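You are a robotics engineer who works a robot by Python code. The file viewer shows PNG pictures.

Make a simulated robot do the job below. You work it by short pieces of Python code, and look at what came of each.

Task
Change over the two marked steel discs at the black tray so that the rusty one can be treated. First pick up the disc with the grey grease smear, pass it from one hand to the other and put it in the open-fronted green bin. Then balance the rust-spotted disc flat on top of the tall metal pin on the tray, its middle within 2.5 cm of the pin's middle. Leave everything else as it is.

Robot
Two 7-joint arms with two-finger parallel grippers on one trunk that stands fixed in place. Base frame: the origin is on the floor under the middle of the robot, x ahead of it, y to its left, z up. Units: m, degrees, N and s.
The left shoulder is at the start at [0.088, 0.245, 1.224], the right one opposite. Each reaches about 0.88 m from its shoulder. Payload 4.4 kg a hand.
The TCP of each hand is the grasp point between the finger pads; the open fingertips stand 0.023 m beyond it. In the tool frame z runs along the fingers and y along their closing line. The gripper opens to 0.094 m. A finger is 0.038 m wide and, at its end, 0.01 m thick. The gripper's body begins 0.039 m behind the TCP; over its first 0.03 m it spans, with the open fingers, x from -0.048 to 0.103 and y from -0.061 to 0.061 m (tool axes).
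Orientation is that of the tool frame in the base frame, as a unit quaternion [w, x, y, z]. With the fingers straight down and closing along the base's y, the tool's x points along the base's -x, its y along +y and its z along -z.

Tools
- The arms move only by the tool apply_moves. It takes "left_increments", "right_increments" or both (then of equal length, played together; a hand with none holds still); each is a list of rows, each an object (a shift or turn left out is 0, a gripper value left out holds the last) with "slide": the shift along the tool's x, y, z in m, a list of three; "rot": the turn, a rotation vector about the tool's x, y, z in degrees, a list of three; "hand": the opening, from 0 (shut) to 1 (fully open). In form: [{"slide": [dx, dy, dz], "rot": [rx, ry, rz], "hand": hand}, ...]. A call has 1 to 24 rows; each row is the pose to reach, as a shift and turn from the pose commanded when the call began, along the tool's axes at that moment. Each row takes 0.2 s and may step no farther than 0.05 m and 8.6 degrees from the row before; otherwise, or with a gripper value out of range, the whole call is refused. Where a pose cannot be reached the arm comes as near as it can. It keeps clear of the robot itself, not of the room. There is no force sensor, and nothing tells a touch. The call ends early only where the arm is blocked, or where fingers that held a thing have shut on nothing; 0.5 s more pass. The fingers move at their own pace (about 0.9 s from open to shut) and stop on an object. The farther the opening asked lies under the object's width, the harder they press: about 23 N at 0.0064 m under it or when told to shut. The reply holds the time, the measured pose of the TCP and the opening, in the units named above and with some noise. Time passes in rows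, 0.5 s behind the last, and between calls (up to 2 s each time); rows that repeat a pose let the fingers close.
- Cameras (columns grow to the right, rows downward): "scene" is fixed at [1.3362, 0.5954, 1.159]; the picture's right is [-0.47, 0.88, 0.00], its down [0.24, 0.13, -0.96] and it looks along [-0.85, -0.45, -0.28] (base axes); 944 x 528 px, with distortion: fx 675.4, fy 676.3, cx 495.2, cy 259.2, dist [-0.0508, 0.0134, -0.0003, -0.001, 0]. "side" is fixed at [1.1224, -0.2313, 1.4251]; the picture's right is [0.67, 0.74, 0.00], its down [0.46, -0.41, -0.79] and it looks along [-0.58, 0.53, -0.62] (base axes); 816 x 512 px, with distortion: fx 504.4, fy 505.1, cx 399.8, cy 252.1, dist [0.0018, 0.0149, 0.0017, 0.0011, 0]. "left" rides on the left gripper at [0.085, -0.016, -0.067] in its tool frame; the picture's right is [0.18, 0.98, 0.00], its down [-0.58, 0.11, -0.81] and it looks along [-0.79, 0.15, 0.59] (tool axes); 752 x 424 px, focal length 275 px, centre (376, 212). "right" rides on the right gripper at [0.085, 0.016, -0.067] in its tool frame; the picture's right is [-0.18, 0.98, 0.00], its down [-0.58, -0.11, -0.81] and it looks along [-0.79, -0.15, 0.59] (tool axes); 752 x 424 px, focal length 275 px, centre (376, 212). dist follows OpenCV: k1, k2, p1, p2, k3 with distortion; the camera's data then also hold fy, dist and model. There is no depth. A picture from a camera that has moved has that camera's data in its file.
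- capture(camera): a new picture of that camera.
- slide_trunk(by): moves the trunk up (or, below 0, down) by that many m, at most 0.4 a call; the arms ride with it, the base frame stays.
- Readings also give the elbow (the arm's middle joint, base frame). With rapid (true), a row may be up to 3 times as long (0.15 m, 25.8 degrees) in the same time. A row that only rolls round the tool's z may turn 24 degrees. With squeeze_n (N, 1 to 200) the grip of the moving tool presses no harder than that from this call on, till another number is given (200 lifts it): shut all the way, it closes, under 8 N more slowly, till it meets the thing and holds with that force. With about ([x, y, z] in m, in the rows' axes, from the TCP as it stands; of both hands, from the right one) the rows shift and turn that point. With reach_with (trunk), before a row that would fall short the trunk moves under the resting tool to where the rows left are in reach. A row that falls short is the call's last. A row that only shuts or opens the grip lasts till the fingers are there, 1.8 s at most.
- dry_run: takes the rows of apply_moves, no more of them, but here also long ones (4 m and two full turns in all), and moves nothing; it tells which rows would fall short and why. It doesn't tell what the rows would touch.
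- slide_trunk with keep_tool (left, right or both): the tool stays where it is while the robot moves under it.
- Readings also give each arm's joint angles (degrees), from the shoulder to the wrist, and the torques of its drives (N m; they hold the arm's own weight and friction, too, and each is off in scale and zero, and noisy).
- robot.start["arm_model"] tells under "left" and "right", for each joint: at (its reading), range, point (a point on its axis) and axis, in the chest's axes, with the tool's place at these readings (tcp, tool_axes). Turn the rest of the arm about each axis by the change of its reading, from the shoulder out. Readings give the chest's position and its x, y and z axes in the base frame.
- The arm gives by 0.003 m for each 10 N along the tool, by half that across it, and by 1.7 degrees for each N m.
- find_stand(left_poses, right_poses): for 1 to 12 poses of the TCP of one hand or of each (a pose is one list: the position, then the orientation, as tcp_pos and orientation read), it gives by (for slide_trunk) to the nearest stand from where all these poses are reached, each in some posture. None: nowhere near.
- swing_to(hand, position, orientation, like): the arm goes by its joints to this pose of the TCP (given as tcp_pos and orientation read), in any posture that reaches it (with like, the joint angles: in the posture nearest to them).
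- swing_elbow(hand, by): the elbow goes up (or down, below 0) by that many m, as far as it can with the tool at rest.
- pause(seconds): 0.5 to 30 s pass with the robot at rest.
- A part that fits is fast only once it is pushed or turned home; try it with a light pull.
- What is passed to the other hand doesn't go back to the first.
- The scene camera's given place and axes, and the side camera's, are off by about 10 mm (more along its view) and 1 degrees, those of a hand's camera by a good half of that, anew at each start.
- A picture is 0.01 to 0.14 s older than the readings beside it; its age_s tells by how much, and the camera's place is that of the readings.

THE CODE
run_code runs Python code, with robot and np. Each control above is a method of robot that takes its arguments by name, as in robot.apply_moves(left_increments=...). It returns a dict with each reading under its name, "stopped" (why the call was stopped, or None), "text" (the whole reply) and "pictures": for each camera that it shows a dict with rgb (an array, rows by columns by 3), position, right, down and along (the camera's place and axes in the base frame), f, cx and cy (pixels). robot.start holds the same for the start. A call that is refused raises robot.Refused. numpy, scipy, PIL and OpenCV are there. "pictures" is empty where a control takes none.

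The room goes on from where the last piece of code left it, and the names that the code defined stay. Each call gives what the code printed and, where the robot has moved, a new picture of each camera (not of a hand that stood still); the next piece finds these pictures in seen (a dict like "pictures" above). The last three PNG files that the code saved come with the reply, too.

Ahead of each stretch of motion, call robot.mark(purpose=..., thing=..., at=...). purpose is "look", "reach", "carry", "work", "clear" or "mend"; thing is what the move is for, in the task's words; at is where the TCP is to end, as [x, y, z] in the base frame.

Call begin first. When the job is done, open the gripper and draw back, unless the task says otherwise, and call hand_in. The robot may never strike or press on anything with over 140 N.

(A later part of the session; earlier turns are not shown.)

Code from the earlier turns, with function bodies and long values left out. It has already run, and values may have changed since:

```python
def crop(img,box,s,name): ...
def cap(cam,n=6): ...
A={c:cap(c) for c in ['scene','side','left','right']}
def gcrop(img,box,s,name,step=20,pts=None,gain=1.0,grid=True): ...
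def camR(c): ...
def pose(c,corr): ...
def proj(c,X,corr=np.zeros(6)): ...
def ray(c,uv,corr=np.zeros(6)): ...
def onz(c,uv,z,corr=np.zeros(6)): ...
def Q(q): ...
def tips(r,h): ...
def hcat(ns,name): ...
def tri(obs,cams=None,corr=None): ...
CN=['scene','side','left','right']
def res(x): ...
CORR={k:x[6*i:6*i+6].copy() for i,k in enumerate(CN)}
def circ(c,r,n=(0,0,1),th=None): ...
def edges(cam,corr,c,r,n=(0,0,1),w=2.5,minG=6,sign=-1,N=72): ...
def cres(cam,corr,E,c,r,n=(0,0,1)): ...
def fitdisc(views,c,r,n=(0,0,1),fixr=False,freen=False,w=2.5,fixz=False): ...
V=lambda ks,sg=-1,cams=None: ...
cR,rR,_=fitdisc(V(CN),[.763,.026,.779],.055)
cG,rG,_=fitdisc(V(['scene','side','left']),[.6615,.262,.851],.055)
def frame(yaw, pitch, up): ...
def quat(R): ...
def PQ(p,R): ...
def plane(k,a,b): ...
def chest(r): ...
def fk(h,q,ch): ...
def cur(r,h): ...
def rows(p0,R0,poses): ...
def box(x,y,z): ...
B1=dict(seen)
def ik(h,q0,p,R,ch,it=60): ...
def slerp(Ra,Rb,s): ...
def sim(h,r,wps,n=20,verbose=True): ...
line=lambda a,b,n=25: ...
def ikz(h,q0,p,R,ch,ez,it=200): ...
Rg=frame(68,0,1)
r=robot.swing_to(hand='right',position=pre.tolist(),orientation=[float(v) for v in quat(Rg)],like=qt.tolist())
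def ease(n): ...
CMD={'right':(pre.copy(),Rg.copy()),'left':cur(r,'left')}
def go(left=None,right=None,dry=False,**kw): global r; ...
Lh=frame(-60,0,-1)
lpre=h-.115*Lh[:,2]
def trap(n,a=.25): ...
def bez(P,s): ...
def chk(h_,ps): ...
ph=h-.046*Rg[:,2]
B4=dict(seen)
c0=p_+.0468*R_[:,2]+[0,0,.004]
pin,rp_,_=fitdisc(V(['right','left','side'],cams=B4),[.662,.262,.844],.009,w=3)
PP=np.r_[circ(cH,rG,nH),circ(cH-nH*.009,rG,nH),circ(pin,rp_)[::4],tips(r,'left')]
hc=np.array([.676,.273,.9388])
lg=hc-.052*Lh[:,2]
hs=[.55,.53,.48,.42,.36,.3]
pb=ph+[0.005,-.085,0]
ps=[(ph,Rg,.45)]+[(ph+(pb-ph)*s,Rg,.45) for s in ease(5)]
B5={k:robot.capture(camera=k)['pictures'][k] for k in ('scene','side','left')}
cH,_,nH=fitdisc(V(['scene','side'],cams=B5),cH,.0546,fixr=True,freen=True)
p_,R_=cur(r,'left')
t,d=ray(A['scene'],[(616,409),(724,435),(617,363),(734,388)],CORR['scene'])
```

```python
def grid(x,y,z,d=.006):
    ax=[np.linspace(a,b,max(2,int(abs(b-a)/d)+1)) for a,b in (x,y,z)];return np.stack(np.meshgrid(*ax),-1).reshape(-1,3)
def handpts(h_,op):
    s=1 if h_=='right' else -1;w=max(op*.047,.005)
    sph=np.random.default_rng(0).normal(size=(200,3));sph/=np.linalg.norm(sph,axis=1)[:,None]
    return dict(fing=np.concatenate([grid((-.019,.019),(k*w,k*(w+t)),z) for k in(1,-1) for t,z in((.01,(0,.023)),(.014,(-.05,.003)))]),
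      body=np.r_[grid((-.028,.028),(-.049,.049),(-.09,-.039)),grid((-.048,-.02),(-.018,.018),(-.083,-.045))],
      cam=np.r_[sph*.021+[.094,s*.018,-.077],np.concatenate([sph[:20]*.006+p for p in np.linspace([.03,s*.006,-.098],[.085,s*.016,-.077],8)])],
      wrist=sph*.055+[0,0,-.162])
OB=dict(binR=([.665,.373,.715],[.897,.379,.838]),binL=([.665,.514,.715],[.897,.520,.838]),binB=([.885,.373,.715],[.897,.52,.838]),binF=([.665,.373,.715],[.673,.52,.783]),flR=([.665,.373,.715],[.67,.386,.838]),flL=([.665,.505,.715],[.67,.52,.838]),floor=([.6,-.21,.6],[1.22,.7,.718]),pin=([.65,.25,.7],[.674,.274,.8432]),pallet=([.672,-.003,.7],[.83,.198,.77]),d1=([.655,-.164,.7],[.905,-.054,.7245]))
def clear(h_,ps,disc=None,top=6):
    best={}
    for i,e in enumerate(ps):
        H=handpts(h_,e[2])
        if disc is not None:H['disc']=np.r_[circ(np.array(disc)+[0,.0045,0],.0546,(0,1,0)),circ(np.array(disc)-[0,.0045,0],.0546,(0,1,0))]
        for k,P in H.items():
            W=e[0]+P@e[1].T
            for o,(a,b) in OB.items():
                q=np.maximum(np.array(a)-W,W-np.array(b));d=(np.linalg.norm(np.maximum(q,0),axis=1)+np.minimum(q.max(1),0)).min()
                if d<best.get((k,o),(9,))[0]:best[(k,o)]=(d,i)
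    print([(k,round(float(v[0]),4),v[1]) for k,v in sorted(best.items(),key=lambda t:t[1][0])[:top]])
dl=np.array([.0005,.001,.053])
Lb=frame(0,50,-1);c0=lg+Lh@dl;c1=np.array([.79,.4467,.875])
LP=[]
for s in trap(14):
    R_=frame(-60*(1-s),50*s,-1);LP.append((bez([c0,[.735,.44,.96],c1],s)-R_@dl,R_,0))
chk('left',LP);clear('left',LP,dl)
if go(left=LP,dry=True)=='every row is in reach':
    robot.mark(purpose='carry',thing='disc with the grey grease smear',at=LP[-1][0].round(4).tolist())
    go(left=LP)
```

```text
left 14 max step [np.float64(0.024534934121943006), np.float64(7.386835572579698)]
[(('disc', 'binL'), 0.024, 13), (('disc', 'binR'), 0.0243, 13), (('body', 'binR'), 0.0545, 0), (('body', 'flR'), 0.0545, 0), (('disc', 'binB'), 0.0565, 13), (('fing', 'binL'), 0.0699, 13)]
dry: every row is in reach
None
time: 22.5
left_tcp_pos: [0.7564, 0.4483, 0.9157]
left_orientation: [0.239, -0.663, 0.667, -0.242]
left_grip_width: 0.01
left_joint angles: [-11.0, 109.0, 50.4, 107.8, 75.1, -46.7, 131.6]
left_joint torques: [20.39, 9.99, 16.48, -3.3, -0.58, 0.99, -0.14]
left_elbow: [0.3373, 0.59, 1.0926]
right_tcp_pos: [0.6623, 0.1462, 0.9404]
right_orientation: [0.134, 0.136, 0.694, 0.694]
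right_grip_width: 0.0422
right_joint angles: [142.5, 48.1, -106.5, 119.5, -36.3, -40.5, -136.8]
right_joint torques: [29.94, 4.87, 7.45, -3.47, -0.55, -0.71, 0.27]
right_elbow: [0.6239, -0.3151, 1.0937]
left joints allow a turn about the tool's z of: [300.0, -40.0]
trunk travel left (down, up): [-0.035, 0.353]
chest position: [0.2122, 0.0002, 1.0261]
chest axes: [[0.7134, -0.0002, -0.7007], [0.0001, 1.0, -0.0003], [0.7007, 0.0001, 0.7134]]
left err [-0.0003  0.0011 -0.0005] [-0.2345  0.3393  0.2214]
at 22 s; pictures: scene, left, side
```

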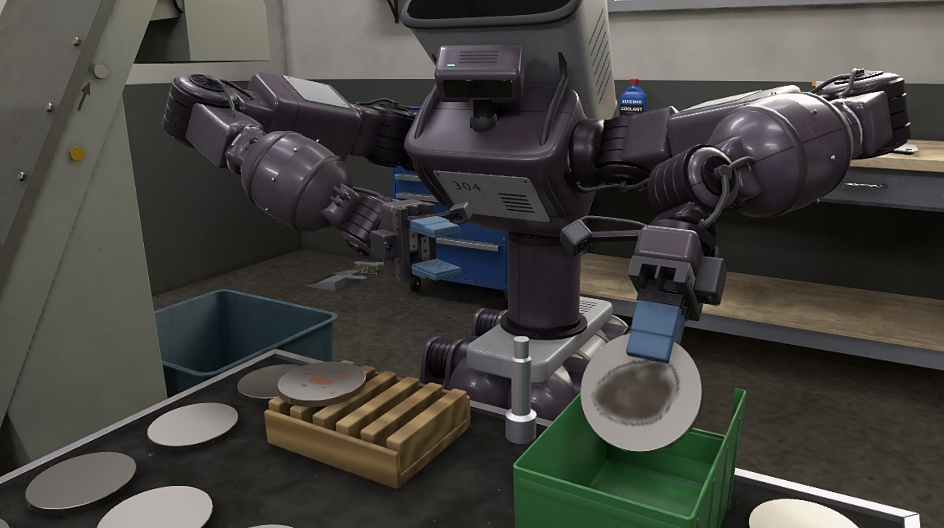

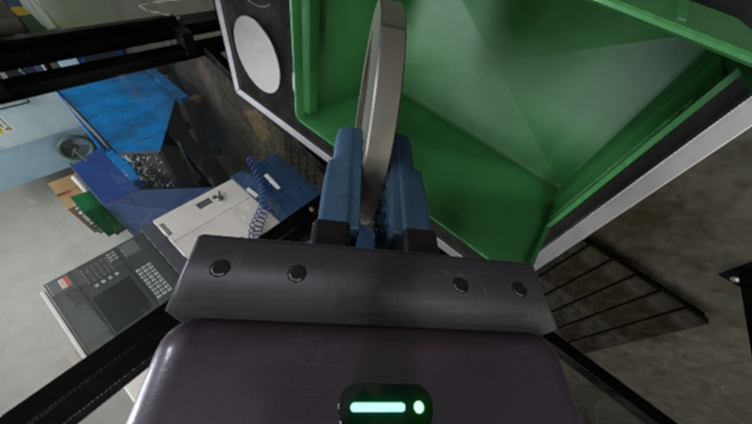

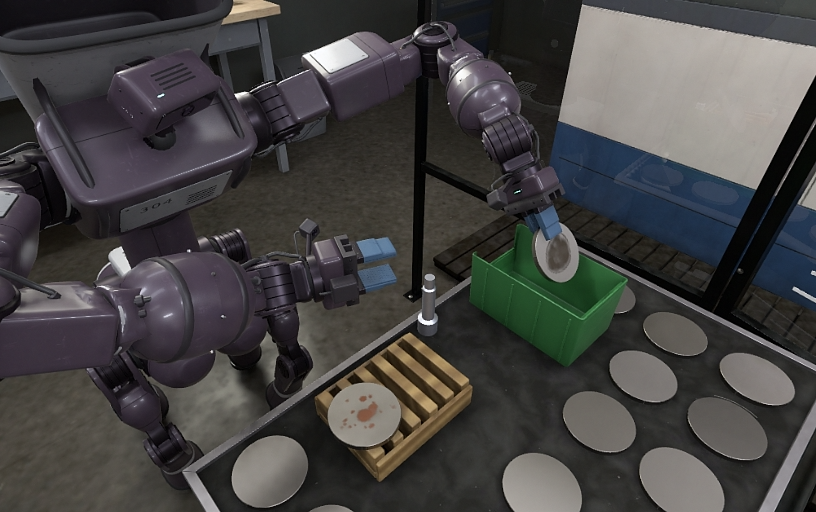

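```python
R6=r;B6=dict(seen);p_,R_=cur(r,'left')
cB,_,nB=fitdisc(V(['scene','side'],cams=B6),p_+R_@(dl-[0,.0045,0]),.0546,-R_[:,1],fixr=True,freen=True)
print('in tool',R_.T@(cB-.0045*nB-p_),R_.T@nB)
H=handpts('left',0);W=p_+np.r_[H['cam']]@R_.T
binE=np.r_[line([.665,.3735,.8375],[.897,.3735,.8375]),line([.665,.52,.8375],[.897,.52,.8375]),line([.897,.3735,.8375],[.897,.52,.8375]),line([.67,.514,.718],[.891,.514,.718]),line([.891,.379,.718],[.891,.514,.718])]
gcrop(B6['scene']['rgb'],(500,180,780,528),3,'a.png',gain=1.3,pts=proj(A['scene'],np.r_[W,binE],CORR['scene']))
gcrop(B6['left']['rgb'],(260,0,752,300),3,'b.png',gain=1.3,pts=proj(B6['left'],binE,CORR['left']))
th=np.radians(50);c2=np.array([.812,.4462,.718+.0546*np.sin(th)+.0045*np.cos(th)+.0005]);p2=c2-Lb@dl;p1=CMD['left'][0]
DN=[(p1+(p2-p1)*s,Lb,0) for s in [.08,.25,.46,.66,.82,.93,.98,1]]
print(p2);clear('left',DN,dl,8)
OP=[(p2+[dx,0,dz],Lb,hh) for dx,dz,hh in [(0,0,.2),(0,0,.35),(0,-.002,.5),(0,-.005,.65),(0,-.008,.8),(-.002,-.012,.92),(-.006,-.016,1),(-.012,-.018,1),(-.019,-.018,1),(-.026,-.018,1),(-.03,-.017,1)]]
clear('left',OP,None,10)
piv=c2+.0546*Lb[:,2]+.0045*Lb[:,1];print(piv)
for e in OP:
    tp=e[0]+Lb@[0,e[2]*.047,.023];print(tp,np.linalg.norm(tp-piv))
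```

```text
disc [0.7933 0.4459 0.8785] 0.0546 [ 0.7598 -0.0097  0.6501] [(70, np.float64(0.31)), (64, np.float64(0.42))]
in tool [ 0.0021 -0.0001  0.0523] [ 0.0059 -0.9999 -0.0137]
[0.7787 0.4467 0.8045]
[(('disc', 'floor'), 0.0005, 7), (('disc', 'binR'), 0.0126, 7), (('disc', 'binL'), 0.0129, 2), (('body', 'binL'), 0.0193, 5), (('cam', 'binR'), 0.0215, 7), (('body', 'flL'), 0.0333, 7), (('disc', 'binB'), 0.0345, 7), (('body', 'flR'), 0.0355, 7)]
[(('fing', 'binF'), 0.0011, 10), (('cam', 'binR'), 0.0074, 7), (('body', 'binF'), 0.0119, 10), (('fing', 'floor'), 0.0142, 7), (('body', 'flL'), 0.0156, 10), (('body', 'binL'), 0.0193, 0), (('cam', 'flR'), 0.0306, 10), (('body', 'flR'), 0.0327, 8), (('wrist', 'flL'), 0.0382, 7), (('fing', 'flL'), 0.0393, 10)]
[0.8436 0.4462 0.7185]
[0.7863 0.4467 0.7808] 0.08469132186948083
[0.7809 0.4467 0.7763] 0.08530716558414068
[0.7755 0.4467 0.7697] 0.08527872693905539
[0.7701 0.4467 0.7622] 0.0855736945407163
[0.7647 0.4467 0.7547] 0.08686217794949162
[0.7584 0.4467 0.747 ] 0.08994283553620079
[0.7515 0.4467 0.7406] 0.094791848506499
[0.7455 0.4467 0.7386] 0.10021484900433959
[0.7385 0.4467 0.7386] 0.10708130288396499
[0.7315 0.4467 0.7386] 0.11396400700963578
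[0.7275 0.4467 0.7396] 0.11807804051226213
at 22 s; pictures: a.png, b.png
```

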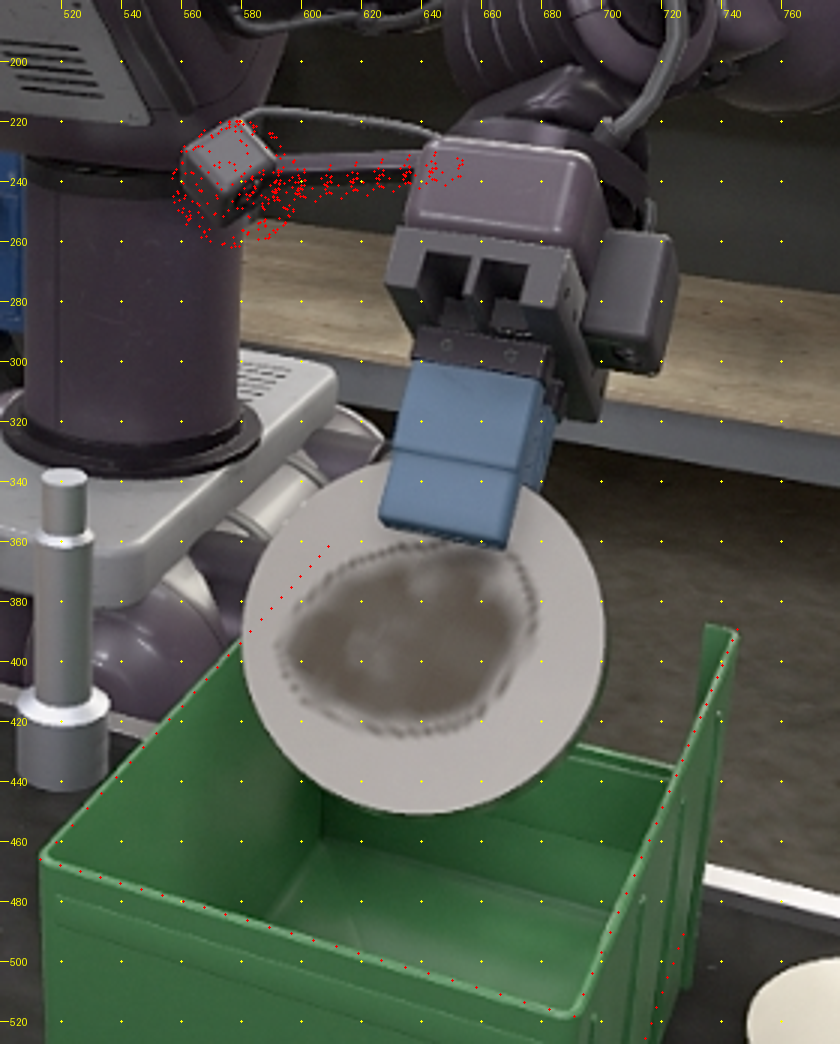

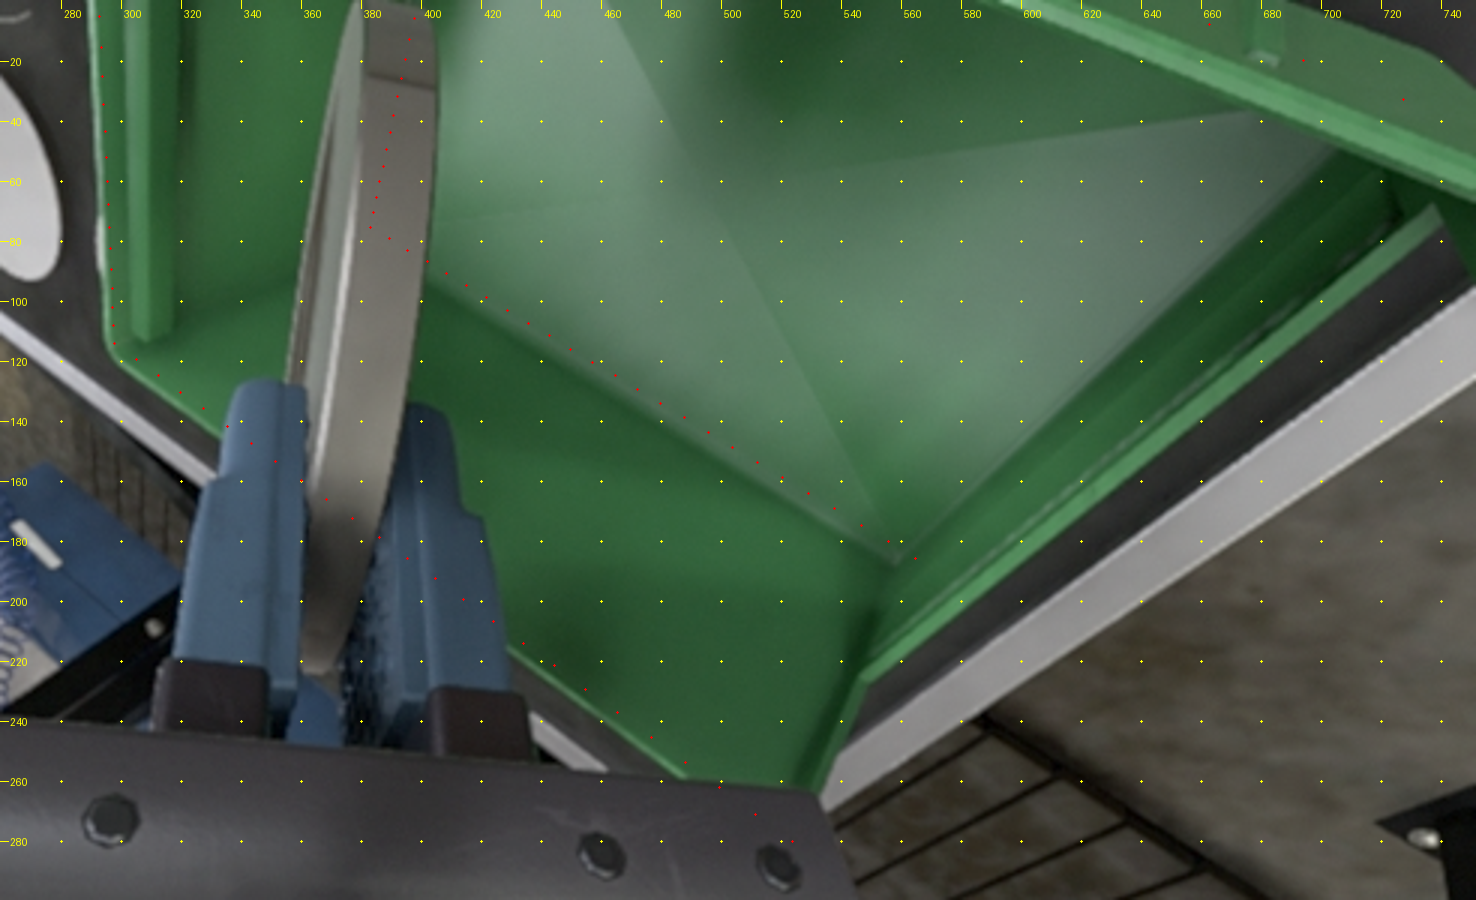

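```python
p2=np.array([.801,.4467,.8043])
DN=[(p1+(p2-p1)*s,Lb,0) for s in [.08,.25,.46,.66,.82,.93,.98,1]]
clear('left',DN,dl,8)
OP=[(p2+[dx,0,dz],Lb,hh) for dx,dz,hh in [(0,0,.2),(0,-.001,.35),(0,-.003,.5),(0,-.006,.65),(0,-.009,.8),(-.002,-.013,.92),(-.006,-.017,1),(-.012,-.019,1),(-.019,-.019,1),(-.026,-.019,1),(-.033,-.018,1)]]
clear('left',OP,None,10)
if go(left=DN+OP,dry=True)=='every row is in reach':
    robot.mark(purpose='carry',thing='disc with the grey grease smear',at=p2.round(4).tolist())
    go(left=DN)
```

```text
[(('disc', 'floor'), 0.0003, 7), (('disc', 'binB'), 0.0122, 7), (('disc', 'binR'), 0.0126, 7), (('disc', 'binL'), 0.0129, 2), (('body', 'binL'), 0.0193, 5), (('cam', 'binR'), 0.0214, 7), (('body', 'binR'), 0.0397, 7), (('body', 'flL'), 0.0459, 5)]
[(('cam', 'binR'), 0.0064, 7), (('fing', 'floor'), 0.013, 7), (('fing', 'binF'), 0.0163, 10), (('body', 'binL'), 0.0193, 0), (('body', 'binF'), 0.0259, 10), (('body', 'flL'), 0.0304, 10), (('fing', 'binB'), 0.0304, 5), (('body', 'flR'), 0.0328, 10), (('wrist', 'flL'), 0.0375, 9), (('wrist', 'flR'), 0.0389, 9)]
dry: every row is in reach
None
time: 25.2
left_tcp_pos: [0.8018, 0.4463, 0.8046]
left_orientation: [0.242, -0.664, 0.665, -0.241]
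left_grip_width: 0.01
left_joint angles: [-24.1, 124.6, 40.7, 97.0, 64.4, -24.9, 149.8]
left_joint torques: [25.96, 3.47, 13.83, -5.87, -0.3, 0.67, -0.1]
left_elbow: [0.4216, 0.5474, 1.1171]
right_tcp_pos: [0.6623, 0.1463, 0.9403]
right_orientation: [0.134, 0.136, 0.694, 0.694]
right_grip_width: 0.0422
right_joint angles: [142.5, 48.1, -106.5, 119.5, -36.3, -40.5, -136.8]
right_joint torques: [29.21, 4.49, 7.59, -3.34, -0.51, -0.72, 0.33]
right_elbow: [0.6239, -0.3151, 1.0937]
left joints allow a turn about the tool's z of: [360.0, -20.0]
trunk travel left (down, up): [-0.035, 0.353]
chest position: [0.2123, 0.0003, 1.0261]
chest axes: [[0.7134, -0.0002, -0.7007], [0.0, 1.0, -0.0003], [0.7007, 0.0002, 0.7134]]
left err [ 0.0008 -0.0004  0.0003] [-0.0546 -0.0484  0.1039]
at 25 s; pictures: scene, left, side
```

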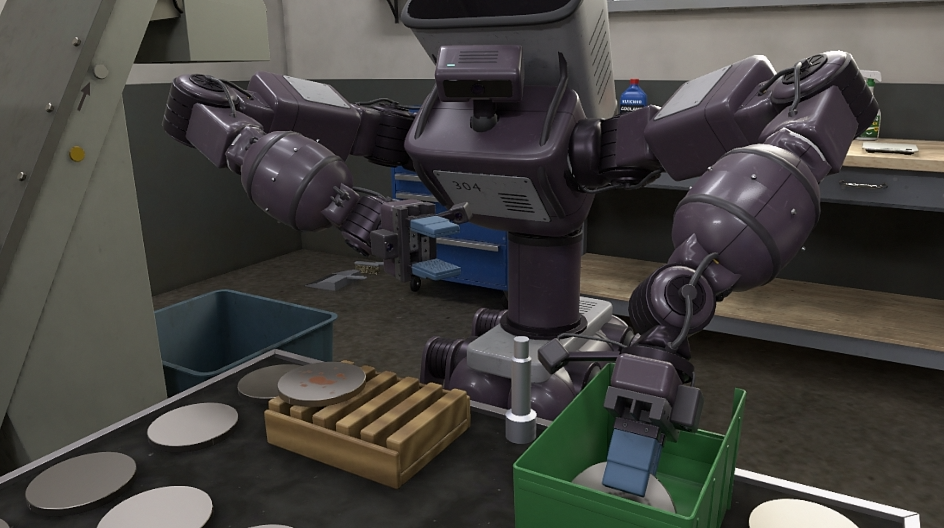

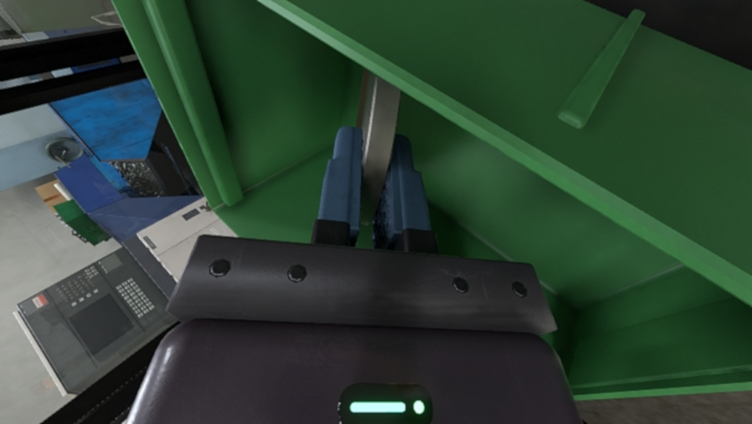

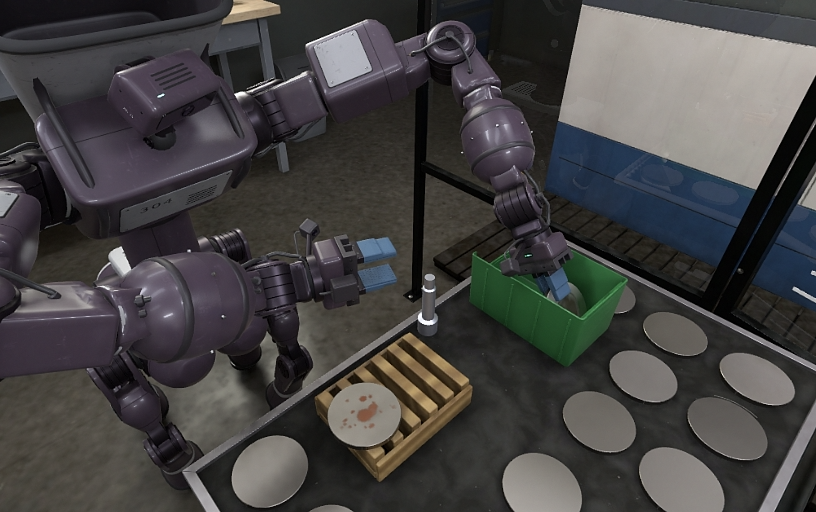

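```python
robot.mark(purpose='clear',thing='disc with the grey grease smear',at=OP[-1][0].round(4).tolist())
go(left=OP);
gcrop(seen['scene']['rgb'],(500,300,780,528),4,'a.png',gain=1.3,pts=proj(A['scene'],binE,CORR['scene']))
gcrop(seen['side']['rgb'],(450,190,650,380),5,'b.png',gain=1.3,pts=proj(A['side'],binE,CORR['side']))
```

```text
None
time: 28.2
left_tcp_pos: [0.7677, 0.4473, 0.7881]
left_orientation: [0.242, -0.664, 0.665, -0.242]
left_grip_width: 0.0938
left_joint angles: [-25.9, 120.5, 41.5, 102.7, 54.4, -26.3, 156.9]
left_joint torques: [18.95, 3.69, 9.95, -3.39, 0.05, 0.23, -0.16]
left_elbow: [0.4005, 0.5597, 1.1073]
right_tcp_pos: [0.6619, 0.1461, 0.9404]
right_orientation: [0.134, 0.136, 0.694, 0.694]
right_grip_width: 0.0422
right_joint angles: [142.5, 48.1, -106.5, 119.4, -36.3, -40.5, -136.8]
right_joint torques: [30.26, 4.96, 7.45, -2.86, -0.51, -0.75, 0.29]
right_elbow: [0.6226, -0.311, 1.0969]
left joints allow a turn about the tool's z of: [360.0, -20.0]
trunk travel left (down, up): [-0.035, 0.353]
chest position: [0.2118, -0.0, 1.0262]
chest axes: [[0.7137, 0.0, -0.7004], [0.0, 1.0, 0.0], [0.7004, 0.0, 0.7137]]
left err [-0.0003  0.0006  0.0018] [0.0216 0.0277 0.0761]
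at 28 s; pictures: scene, left, side, a.png, b.png
```

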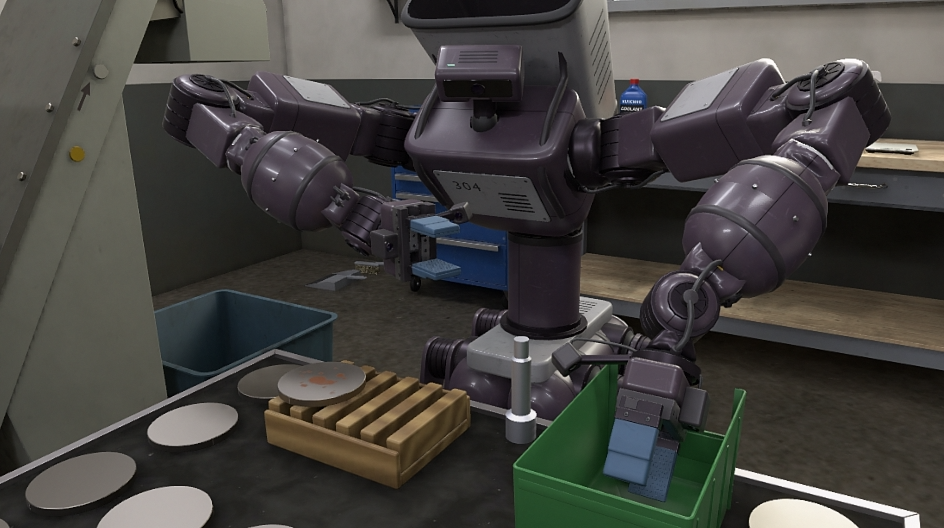

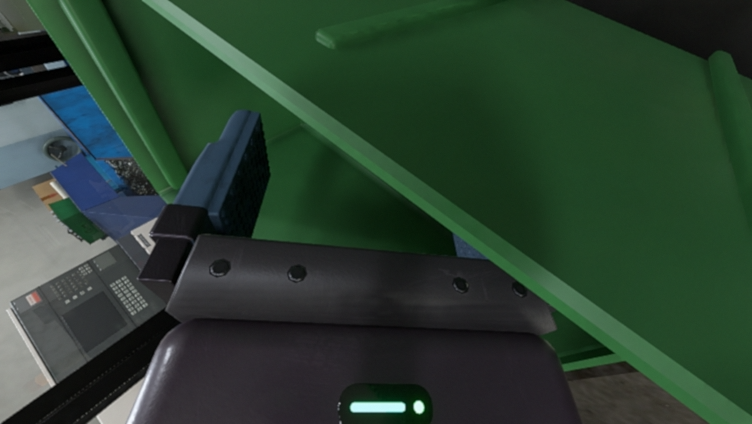

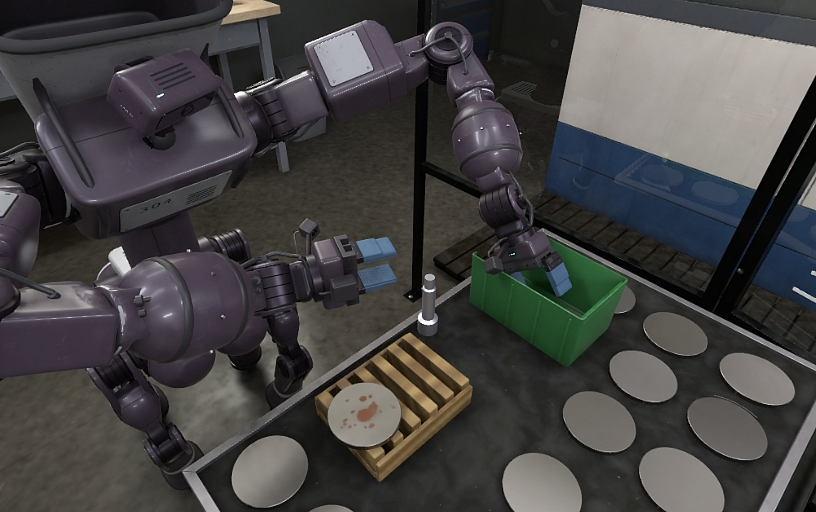

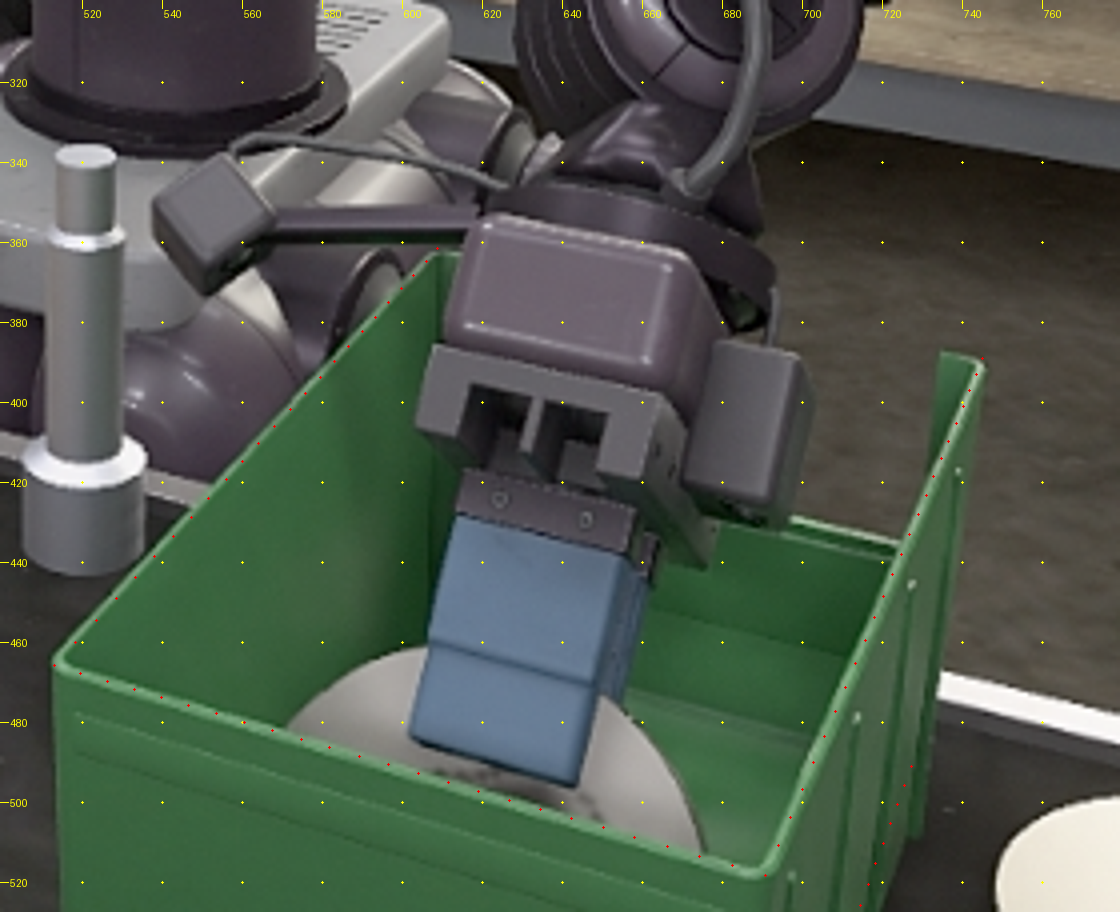

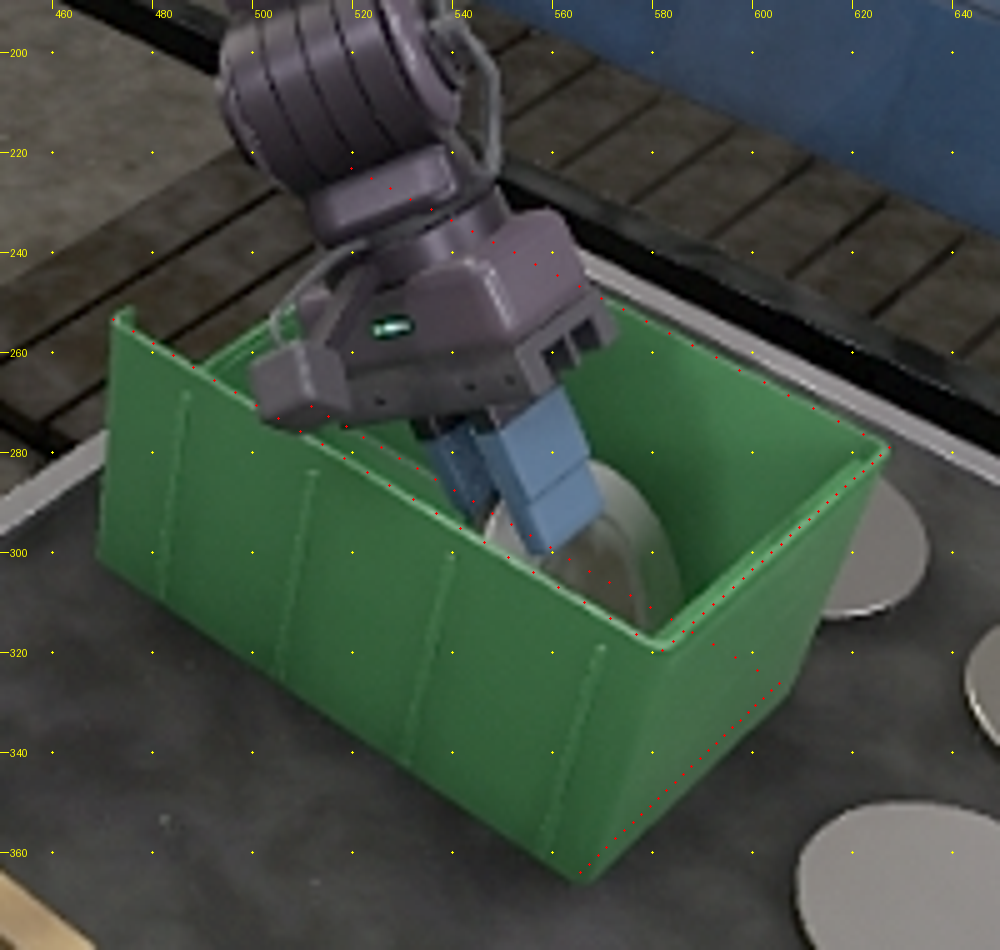

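```python
gcrop(seen['scene']['rgb'],(500,300,780,528),4,'a.png',gain=1.3,pts=proj(A['scene'],binE,CORR['scene']))
p3=CMD['left'][0];p4=np.array([.70,.4467,.975])
UP=[(bez([p3,p3+[-.005,0,.09],p4],s),Lb,1) for s in trap(8,.35)]
chk('left',UP);clear('left',UP)
if go(left=UP,dry=True)=='every row is in reach':
    robot.mark(purpose='clear',thing='open-fronted green bin',at=p4.round(4).tolist())
    go(left=UP)
```

```text
left 8 max step [np.float64(0.039536935269473446), 0]
[(('cam', 'binR'), 0.0113, 0), (('fing', 'binF'), 0.0179, 0), (('body', 'binL'), 0.0193, 0), (('fing', 'floor'), 0.0202, 0), (('body', 'binF'), 0.0296, 0), (('body', 'flL'), 0.0304, 0)]
dry: every row is in reach
None
time: 30.9
left_tcp_pos: [0.6994, 0.4467, 0.9759]
left_orientation: [0.242, -0.664, 0.665, -0.242]
left_grip_width: 0.0938
left_joint angles: [-7.1, 98.9, 60.8, 116.9, 76.8, -62.1, 128.5]
left_joint torques: [9.62, 11.6, 11.97, -1.97, -0.19, 0.46, -0.07]
left_elbow: [0.2904, 0.6093, 1.0641]
right_tcp_pos: [0.6619, 0.146, 0.9407]
right_orientation: [0.134, 0.136, 0.694, 0.694]
right_grip_width: 0.0422
right_joint angles: [142.4, 48.0, -106.5, 119.4, -36.4, -40.5, -136.7]
right_joint torques: [29.42, 4.93, 7.43, -3.13, -0.46, -0.74, 0.29]
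right_elbow: [0.6226, -0.311, 1.0969]
left joints allow a turn about the tool's z of: [300.0, -40.0]
trunk travel left (down, up): [-0.035, 0.353]
chest position: [0.2126, -0.0008, 1.0261]
chest axes: [[0.7147, 0.0, -0.6994], [0.0, 1.0, 0.0], [0.6994, 0.0, 0.7147]]
left err [-0.0006  0.      0.0009] [0.0216 0.0277 0.0761]
at 31 s; pictures: scene, left, side, a.png
```

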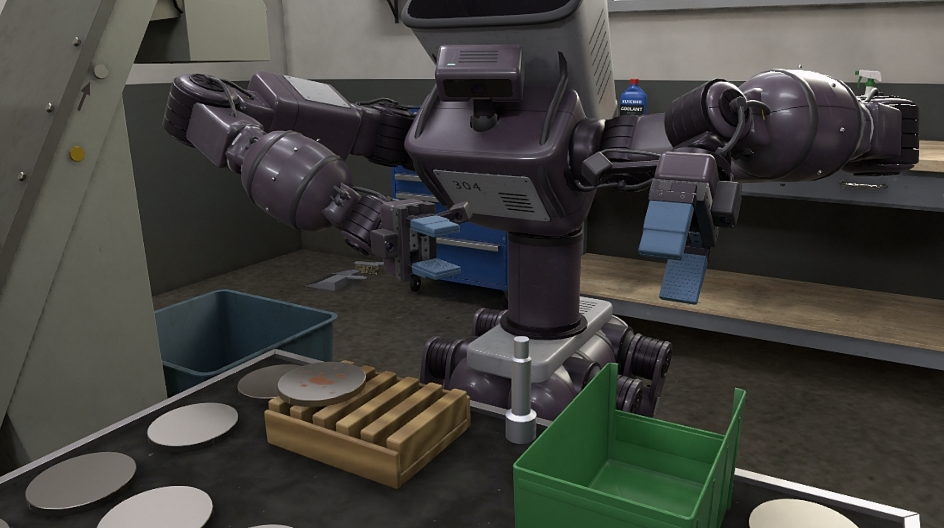

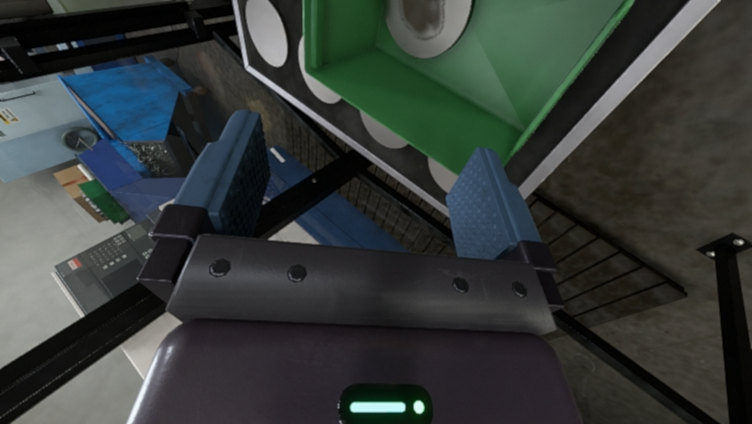

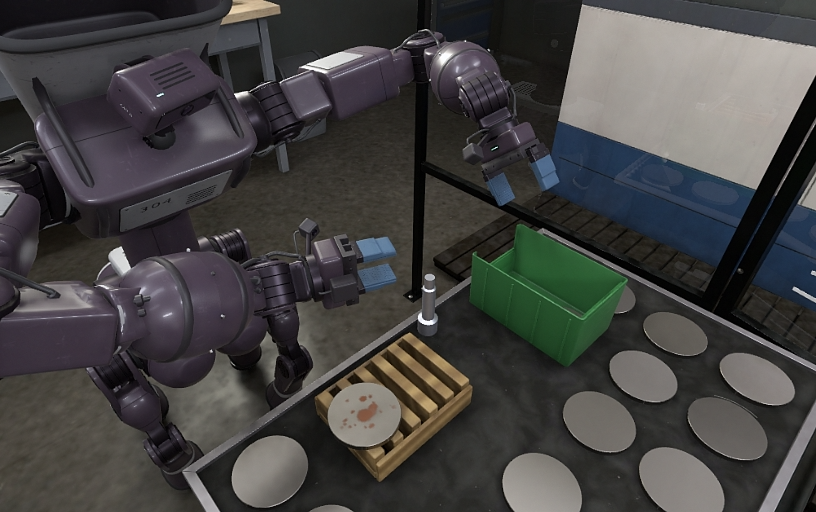

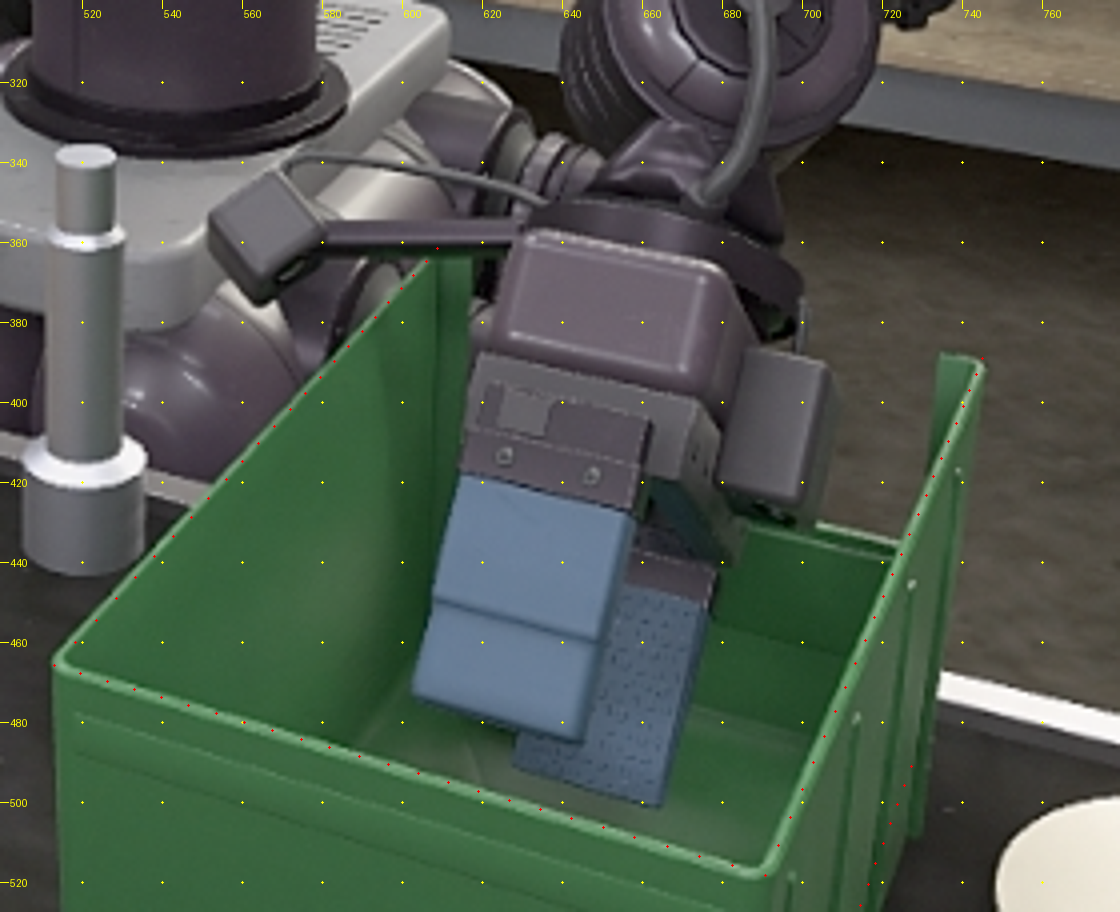

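```python
B7=dict(seen)
OB['rust']=([.705,-.025,.7695],[.815,.085,.779])
Rr=frame(90,5,1);rg_=np.array([.7597,-.027,.784]);rpre=rg_-.042*Rr[:,2]
pb=CMD['right'][0]
RP=[(bez([pb,[.70,.02,.94],[.7597,-.085,.90],rpre],s),frame(68+22*min(1,s*1.15),5*min(1,s*1.15),1),.45) for s in trap(14,.35)]
chk('right',RP);clear('right',RP)
sim('right',r,RP[3::5],n=5)
if go(right=RP+[(rg_,Rr,.45)],dry=True)=='every row is in reach':
    robot.mark(purpose='reach',thing='rust-spotted disc',at=rpre.round(4).tolist())
    go(right=RP)
```

```text
right 14 max step [np.float64(0.03720730391362689), np.float64(2.850465972518304)]
[(('body', 'd1'), 0.0177, 13), (('fing', 'rust'), 0.0233, 13), (('body', 'floor'), 0.0242, 13), (('fing', 'd1'), 0.0279, 13), (('wrist', 'floor'), 0.0325, 13), (('fing', 'floor'), 0.0344, 13)]
right [0.684 0.08  0.936] [ 136.   60. -102.  120.  -53.  -27. -126.] err 0.0 elbow [ 0.6   -0.393  1.072] wrist [ 0.636 -0.075  0.939]
right [ 0.747 -0.056  0.866] [ 135.   70. -114.  103. -133.  -38.  -54.] err 0.0 elbow [ 0.567 -0.452  1.068] wrist [ 0.737 -0.217  0.878]
right [ 0.76  -0.069  0.788] [ 128.   64. -117.   92. -137.  -47.  -54.] err 0.0 elbow [ 0.585 -0.428  1.027] wrist [ 0.76  -0.23   0.802]
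dry: every row is in reach
None
time: 34.3
left_tcp_pos: [0.6995, 0.4467, 0.9759]
left_orientation: [0.242, -0.664, 0.665, -0.242]
left_grip_width: 0.0938
left_joint angles: [-6.9, 98.8, 61.0, 117.0, 76.9, -62.3, 128.4]
left_joint torques: [9.46, 12.05, 11.76, -2.37, -0.13, 0.42, -0.06]
left_elbow: [0.2903, 0.6119, 1.0642]
right_tcp_pos: [0.7602, -0.0691, 0.788]
right_orientation: [0.0, 0.0, 0.737, 0.676]
right_grip_width: 0.0422
right_joint angles: [129.3, 63.3, -118.8, 92.4, -136.0, -48.1, -55.4]
right_joint torques: [29.51, 5.53, 6.26, -3.37, 0.23, -0.75, 0.27]
right_elbow: [0.5849, -0.4242, 1.0337]
right joints allow a turn about the tool's z of: [240.0, -130.0]
trunk travel left (down, up): [-0.035, 0.353]
chest position: [0.2135, 0.0005, 1.0255]
chest axes: [[0.7131, 0.0, -0.7011], [0.0, 1.0, 0.0], [0.7011, 0.0, 0.7131]]
right err [ 0.0005 -0.0003  0.0003] [-0.0561  0.     -0.    ]
at 34 s; pictures: scene, right, side
```

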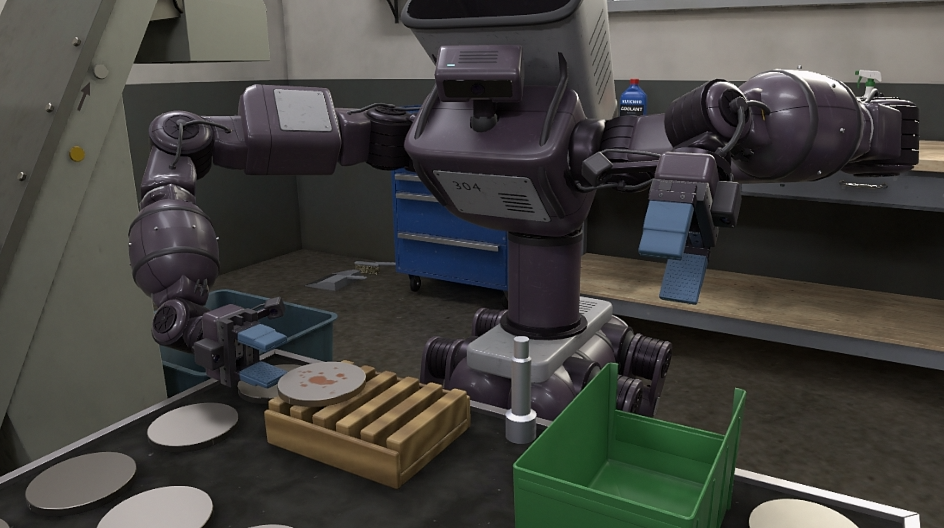

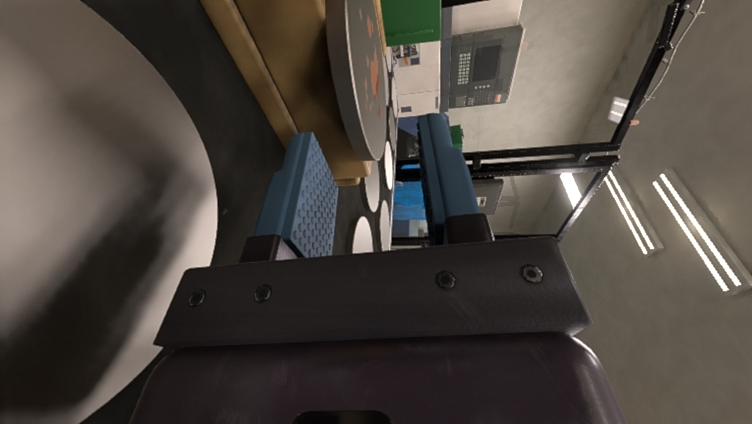

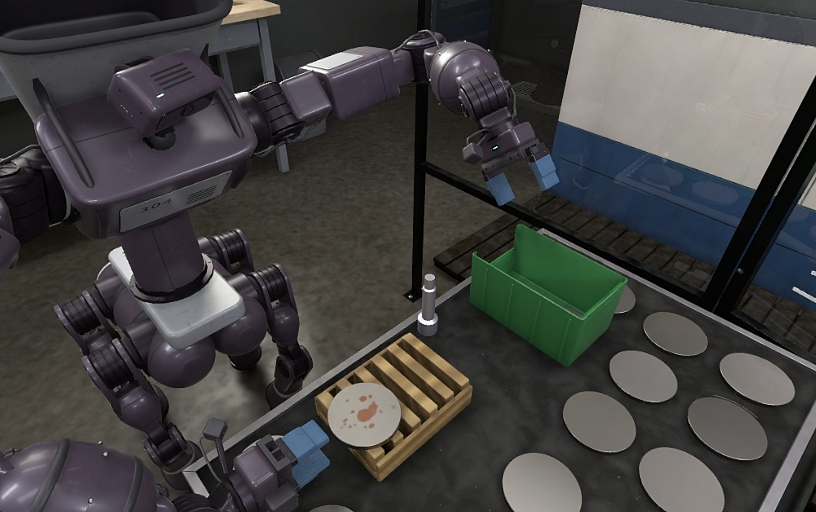

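```python
R8=r;B8=dict(seen)
cR2,_,_=fitdisc(V(['scene','side'],cams=B8),cR,.0546,fixr=True)
print(onz(B1['right'],[(457,64),(455.5,110)],.7695,CORR['right']),onz(A['side'],[(373.7,458),(366,450),(317.5,396.5),(327,411)],.7695,CORR['side']),onz(A['scene'],[(268,401)],.7695,CORR['scene']))
PP=np.r_[circ(cR2,rG),circ(cR2-[0,0,.009],rG),line([.68,-.003,.7695],[.82,-.003,.7695]),line([.68,-.003,.715],[.82,-.003,.715]),tips(r,'right')]
gcrop(B8['scene']['rgb'],(185,295,385,430),7,'a.png',gain=1.5,pts=proj(A['scene'],PP,CORR['scene']),step=10)
gcrop(B8['side']['rgb'],(230,370,420,512),7,'b.png',gain=1.5,pts=proj(A['side'],PP,CORR['side']),step=10)
gcrop(B8['right']['rgb'],(190,0,480,250),4,'c.png',gain=1.5,pts=proj(B8['right'],PP,CORR['right']),step=10)
```

```text
disc [0.7597 0.0301 0.7781] 0.0546 [-0.  0.  1.] [(68, np.float64(0.21)), (71, np.float64(0.4))]
[[ 0.6807 -0.0042  0.7695]
 [ 0.7278 -0.0032  0.7695]] [[ 0.8206 -0.003   0.7695]
 [ 0.8042 -0.0033  0.7695]
 [ 0.6856 -0.0018  0.7695]
 [ 0.7163 -0.0062  0.7695]] [[0.8224 0.0011 0.7695]]
at 34 s; pictures: a.png, b.png, c.png
```

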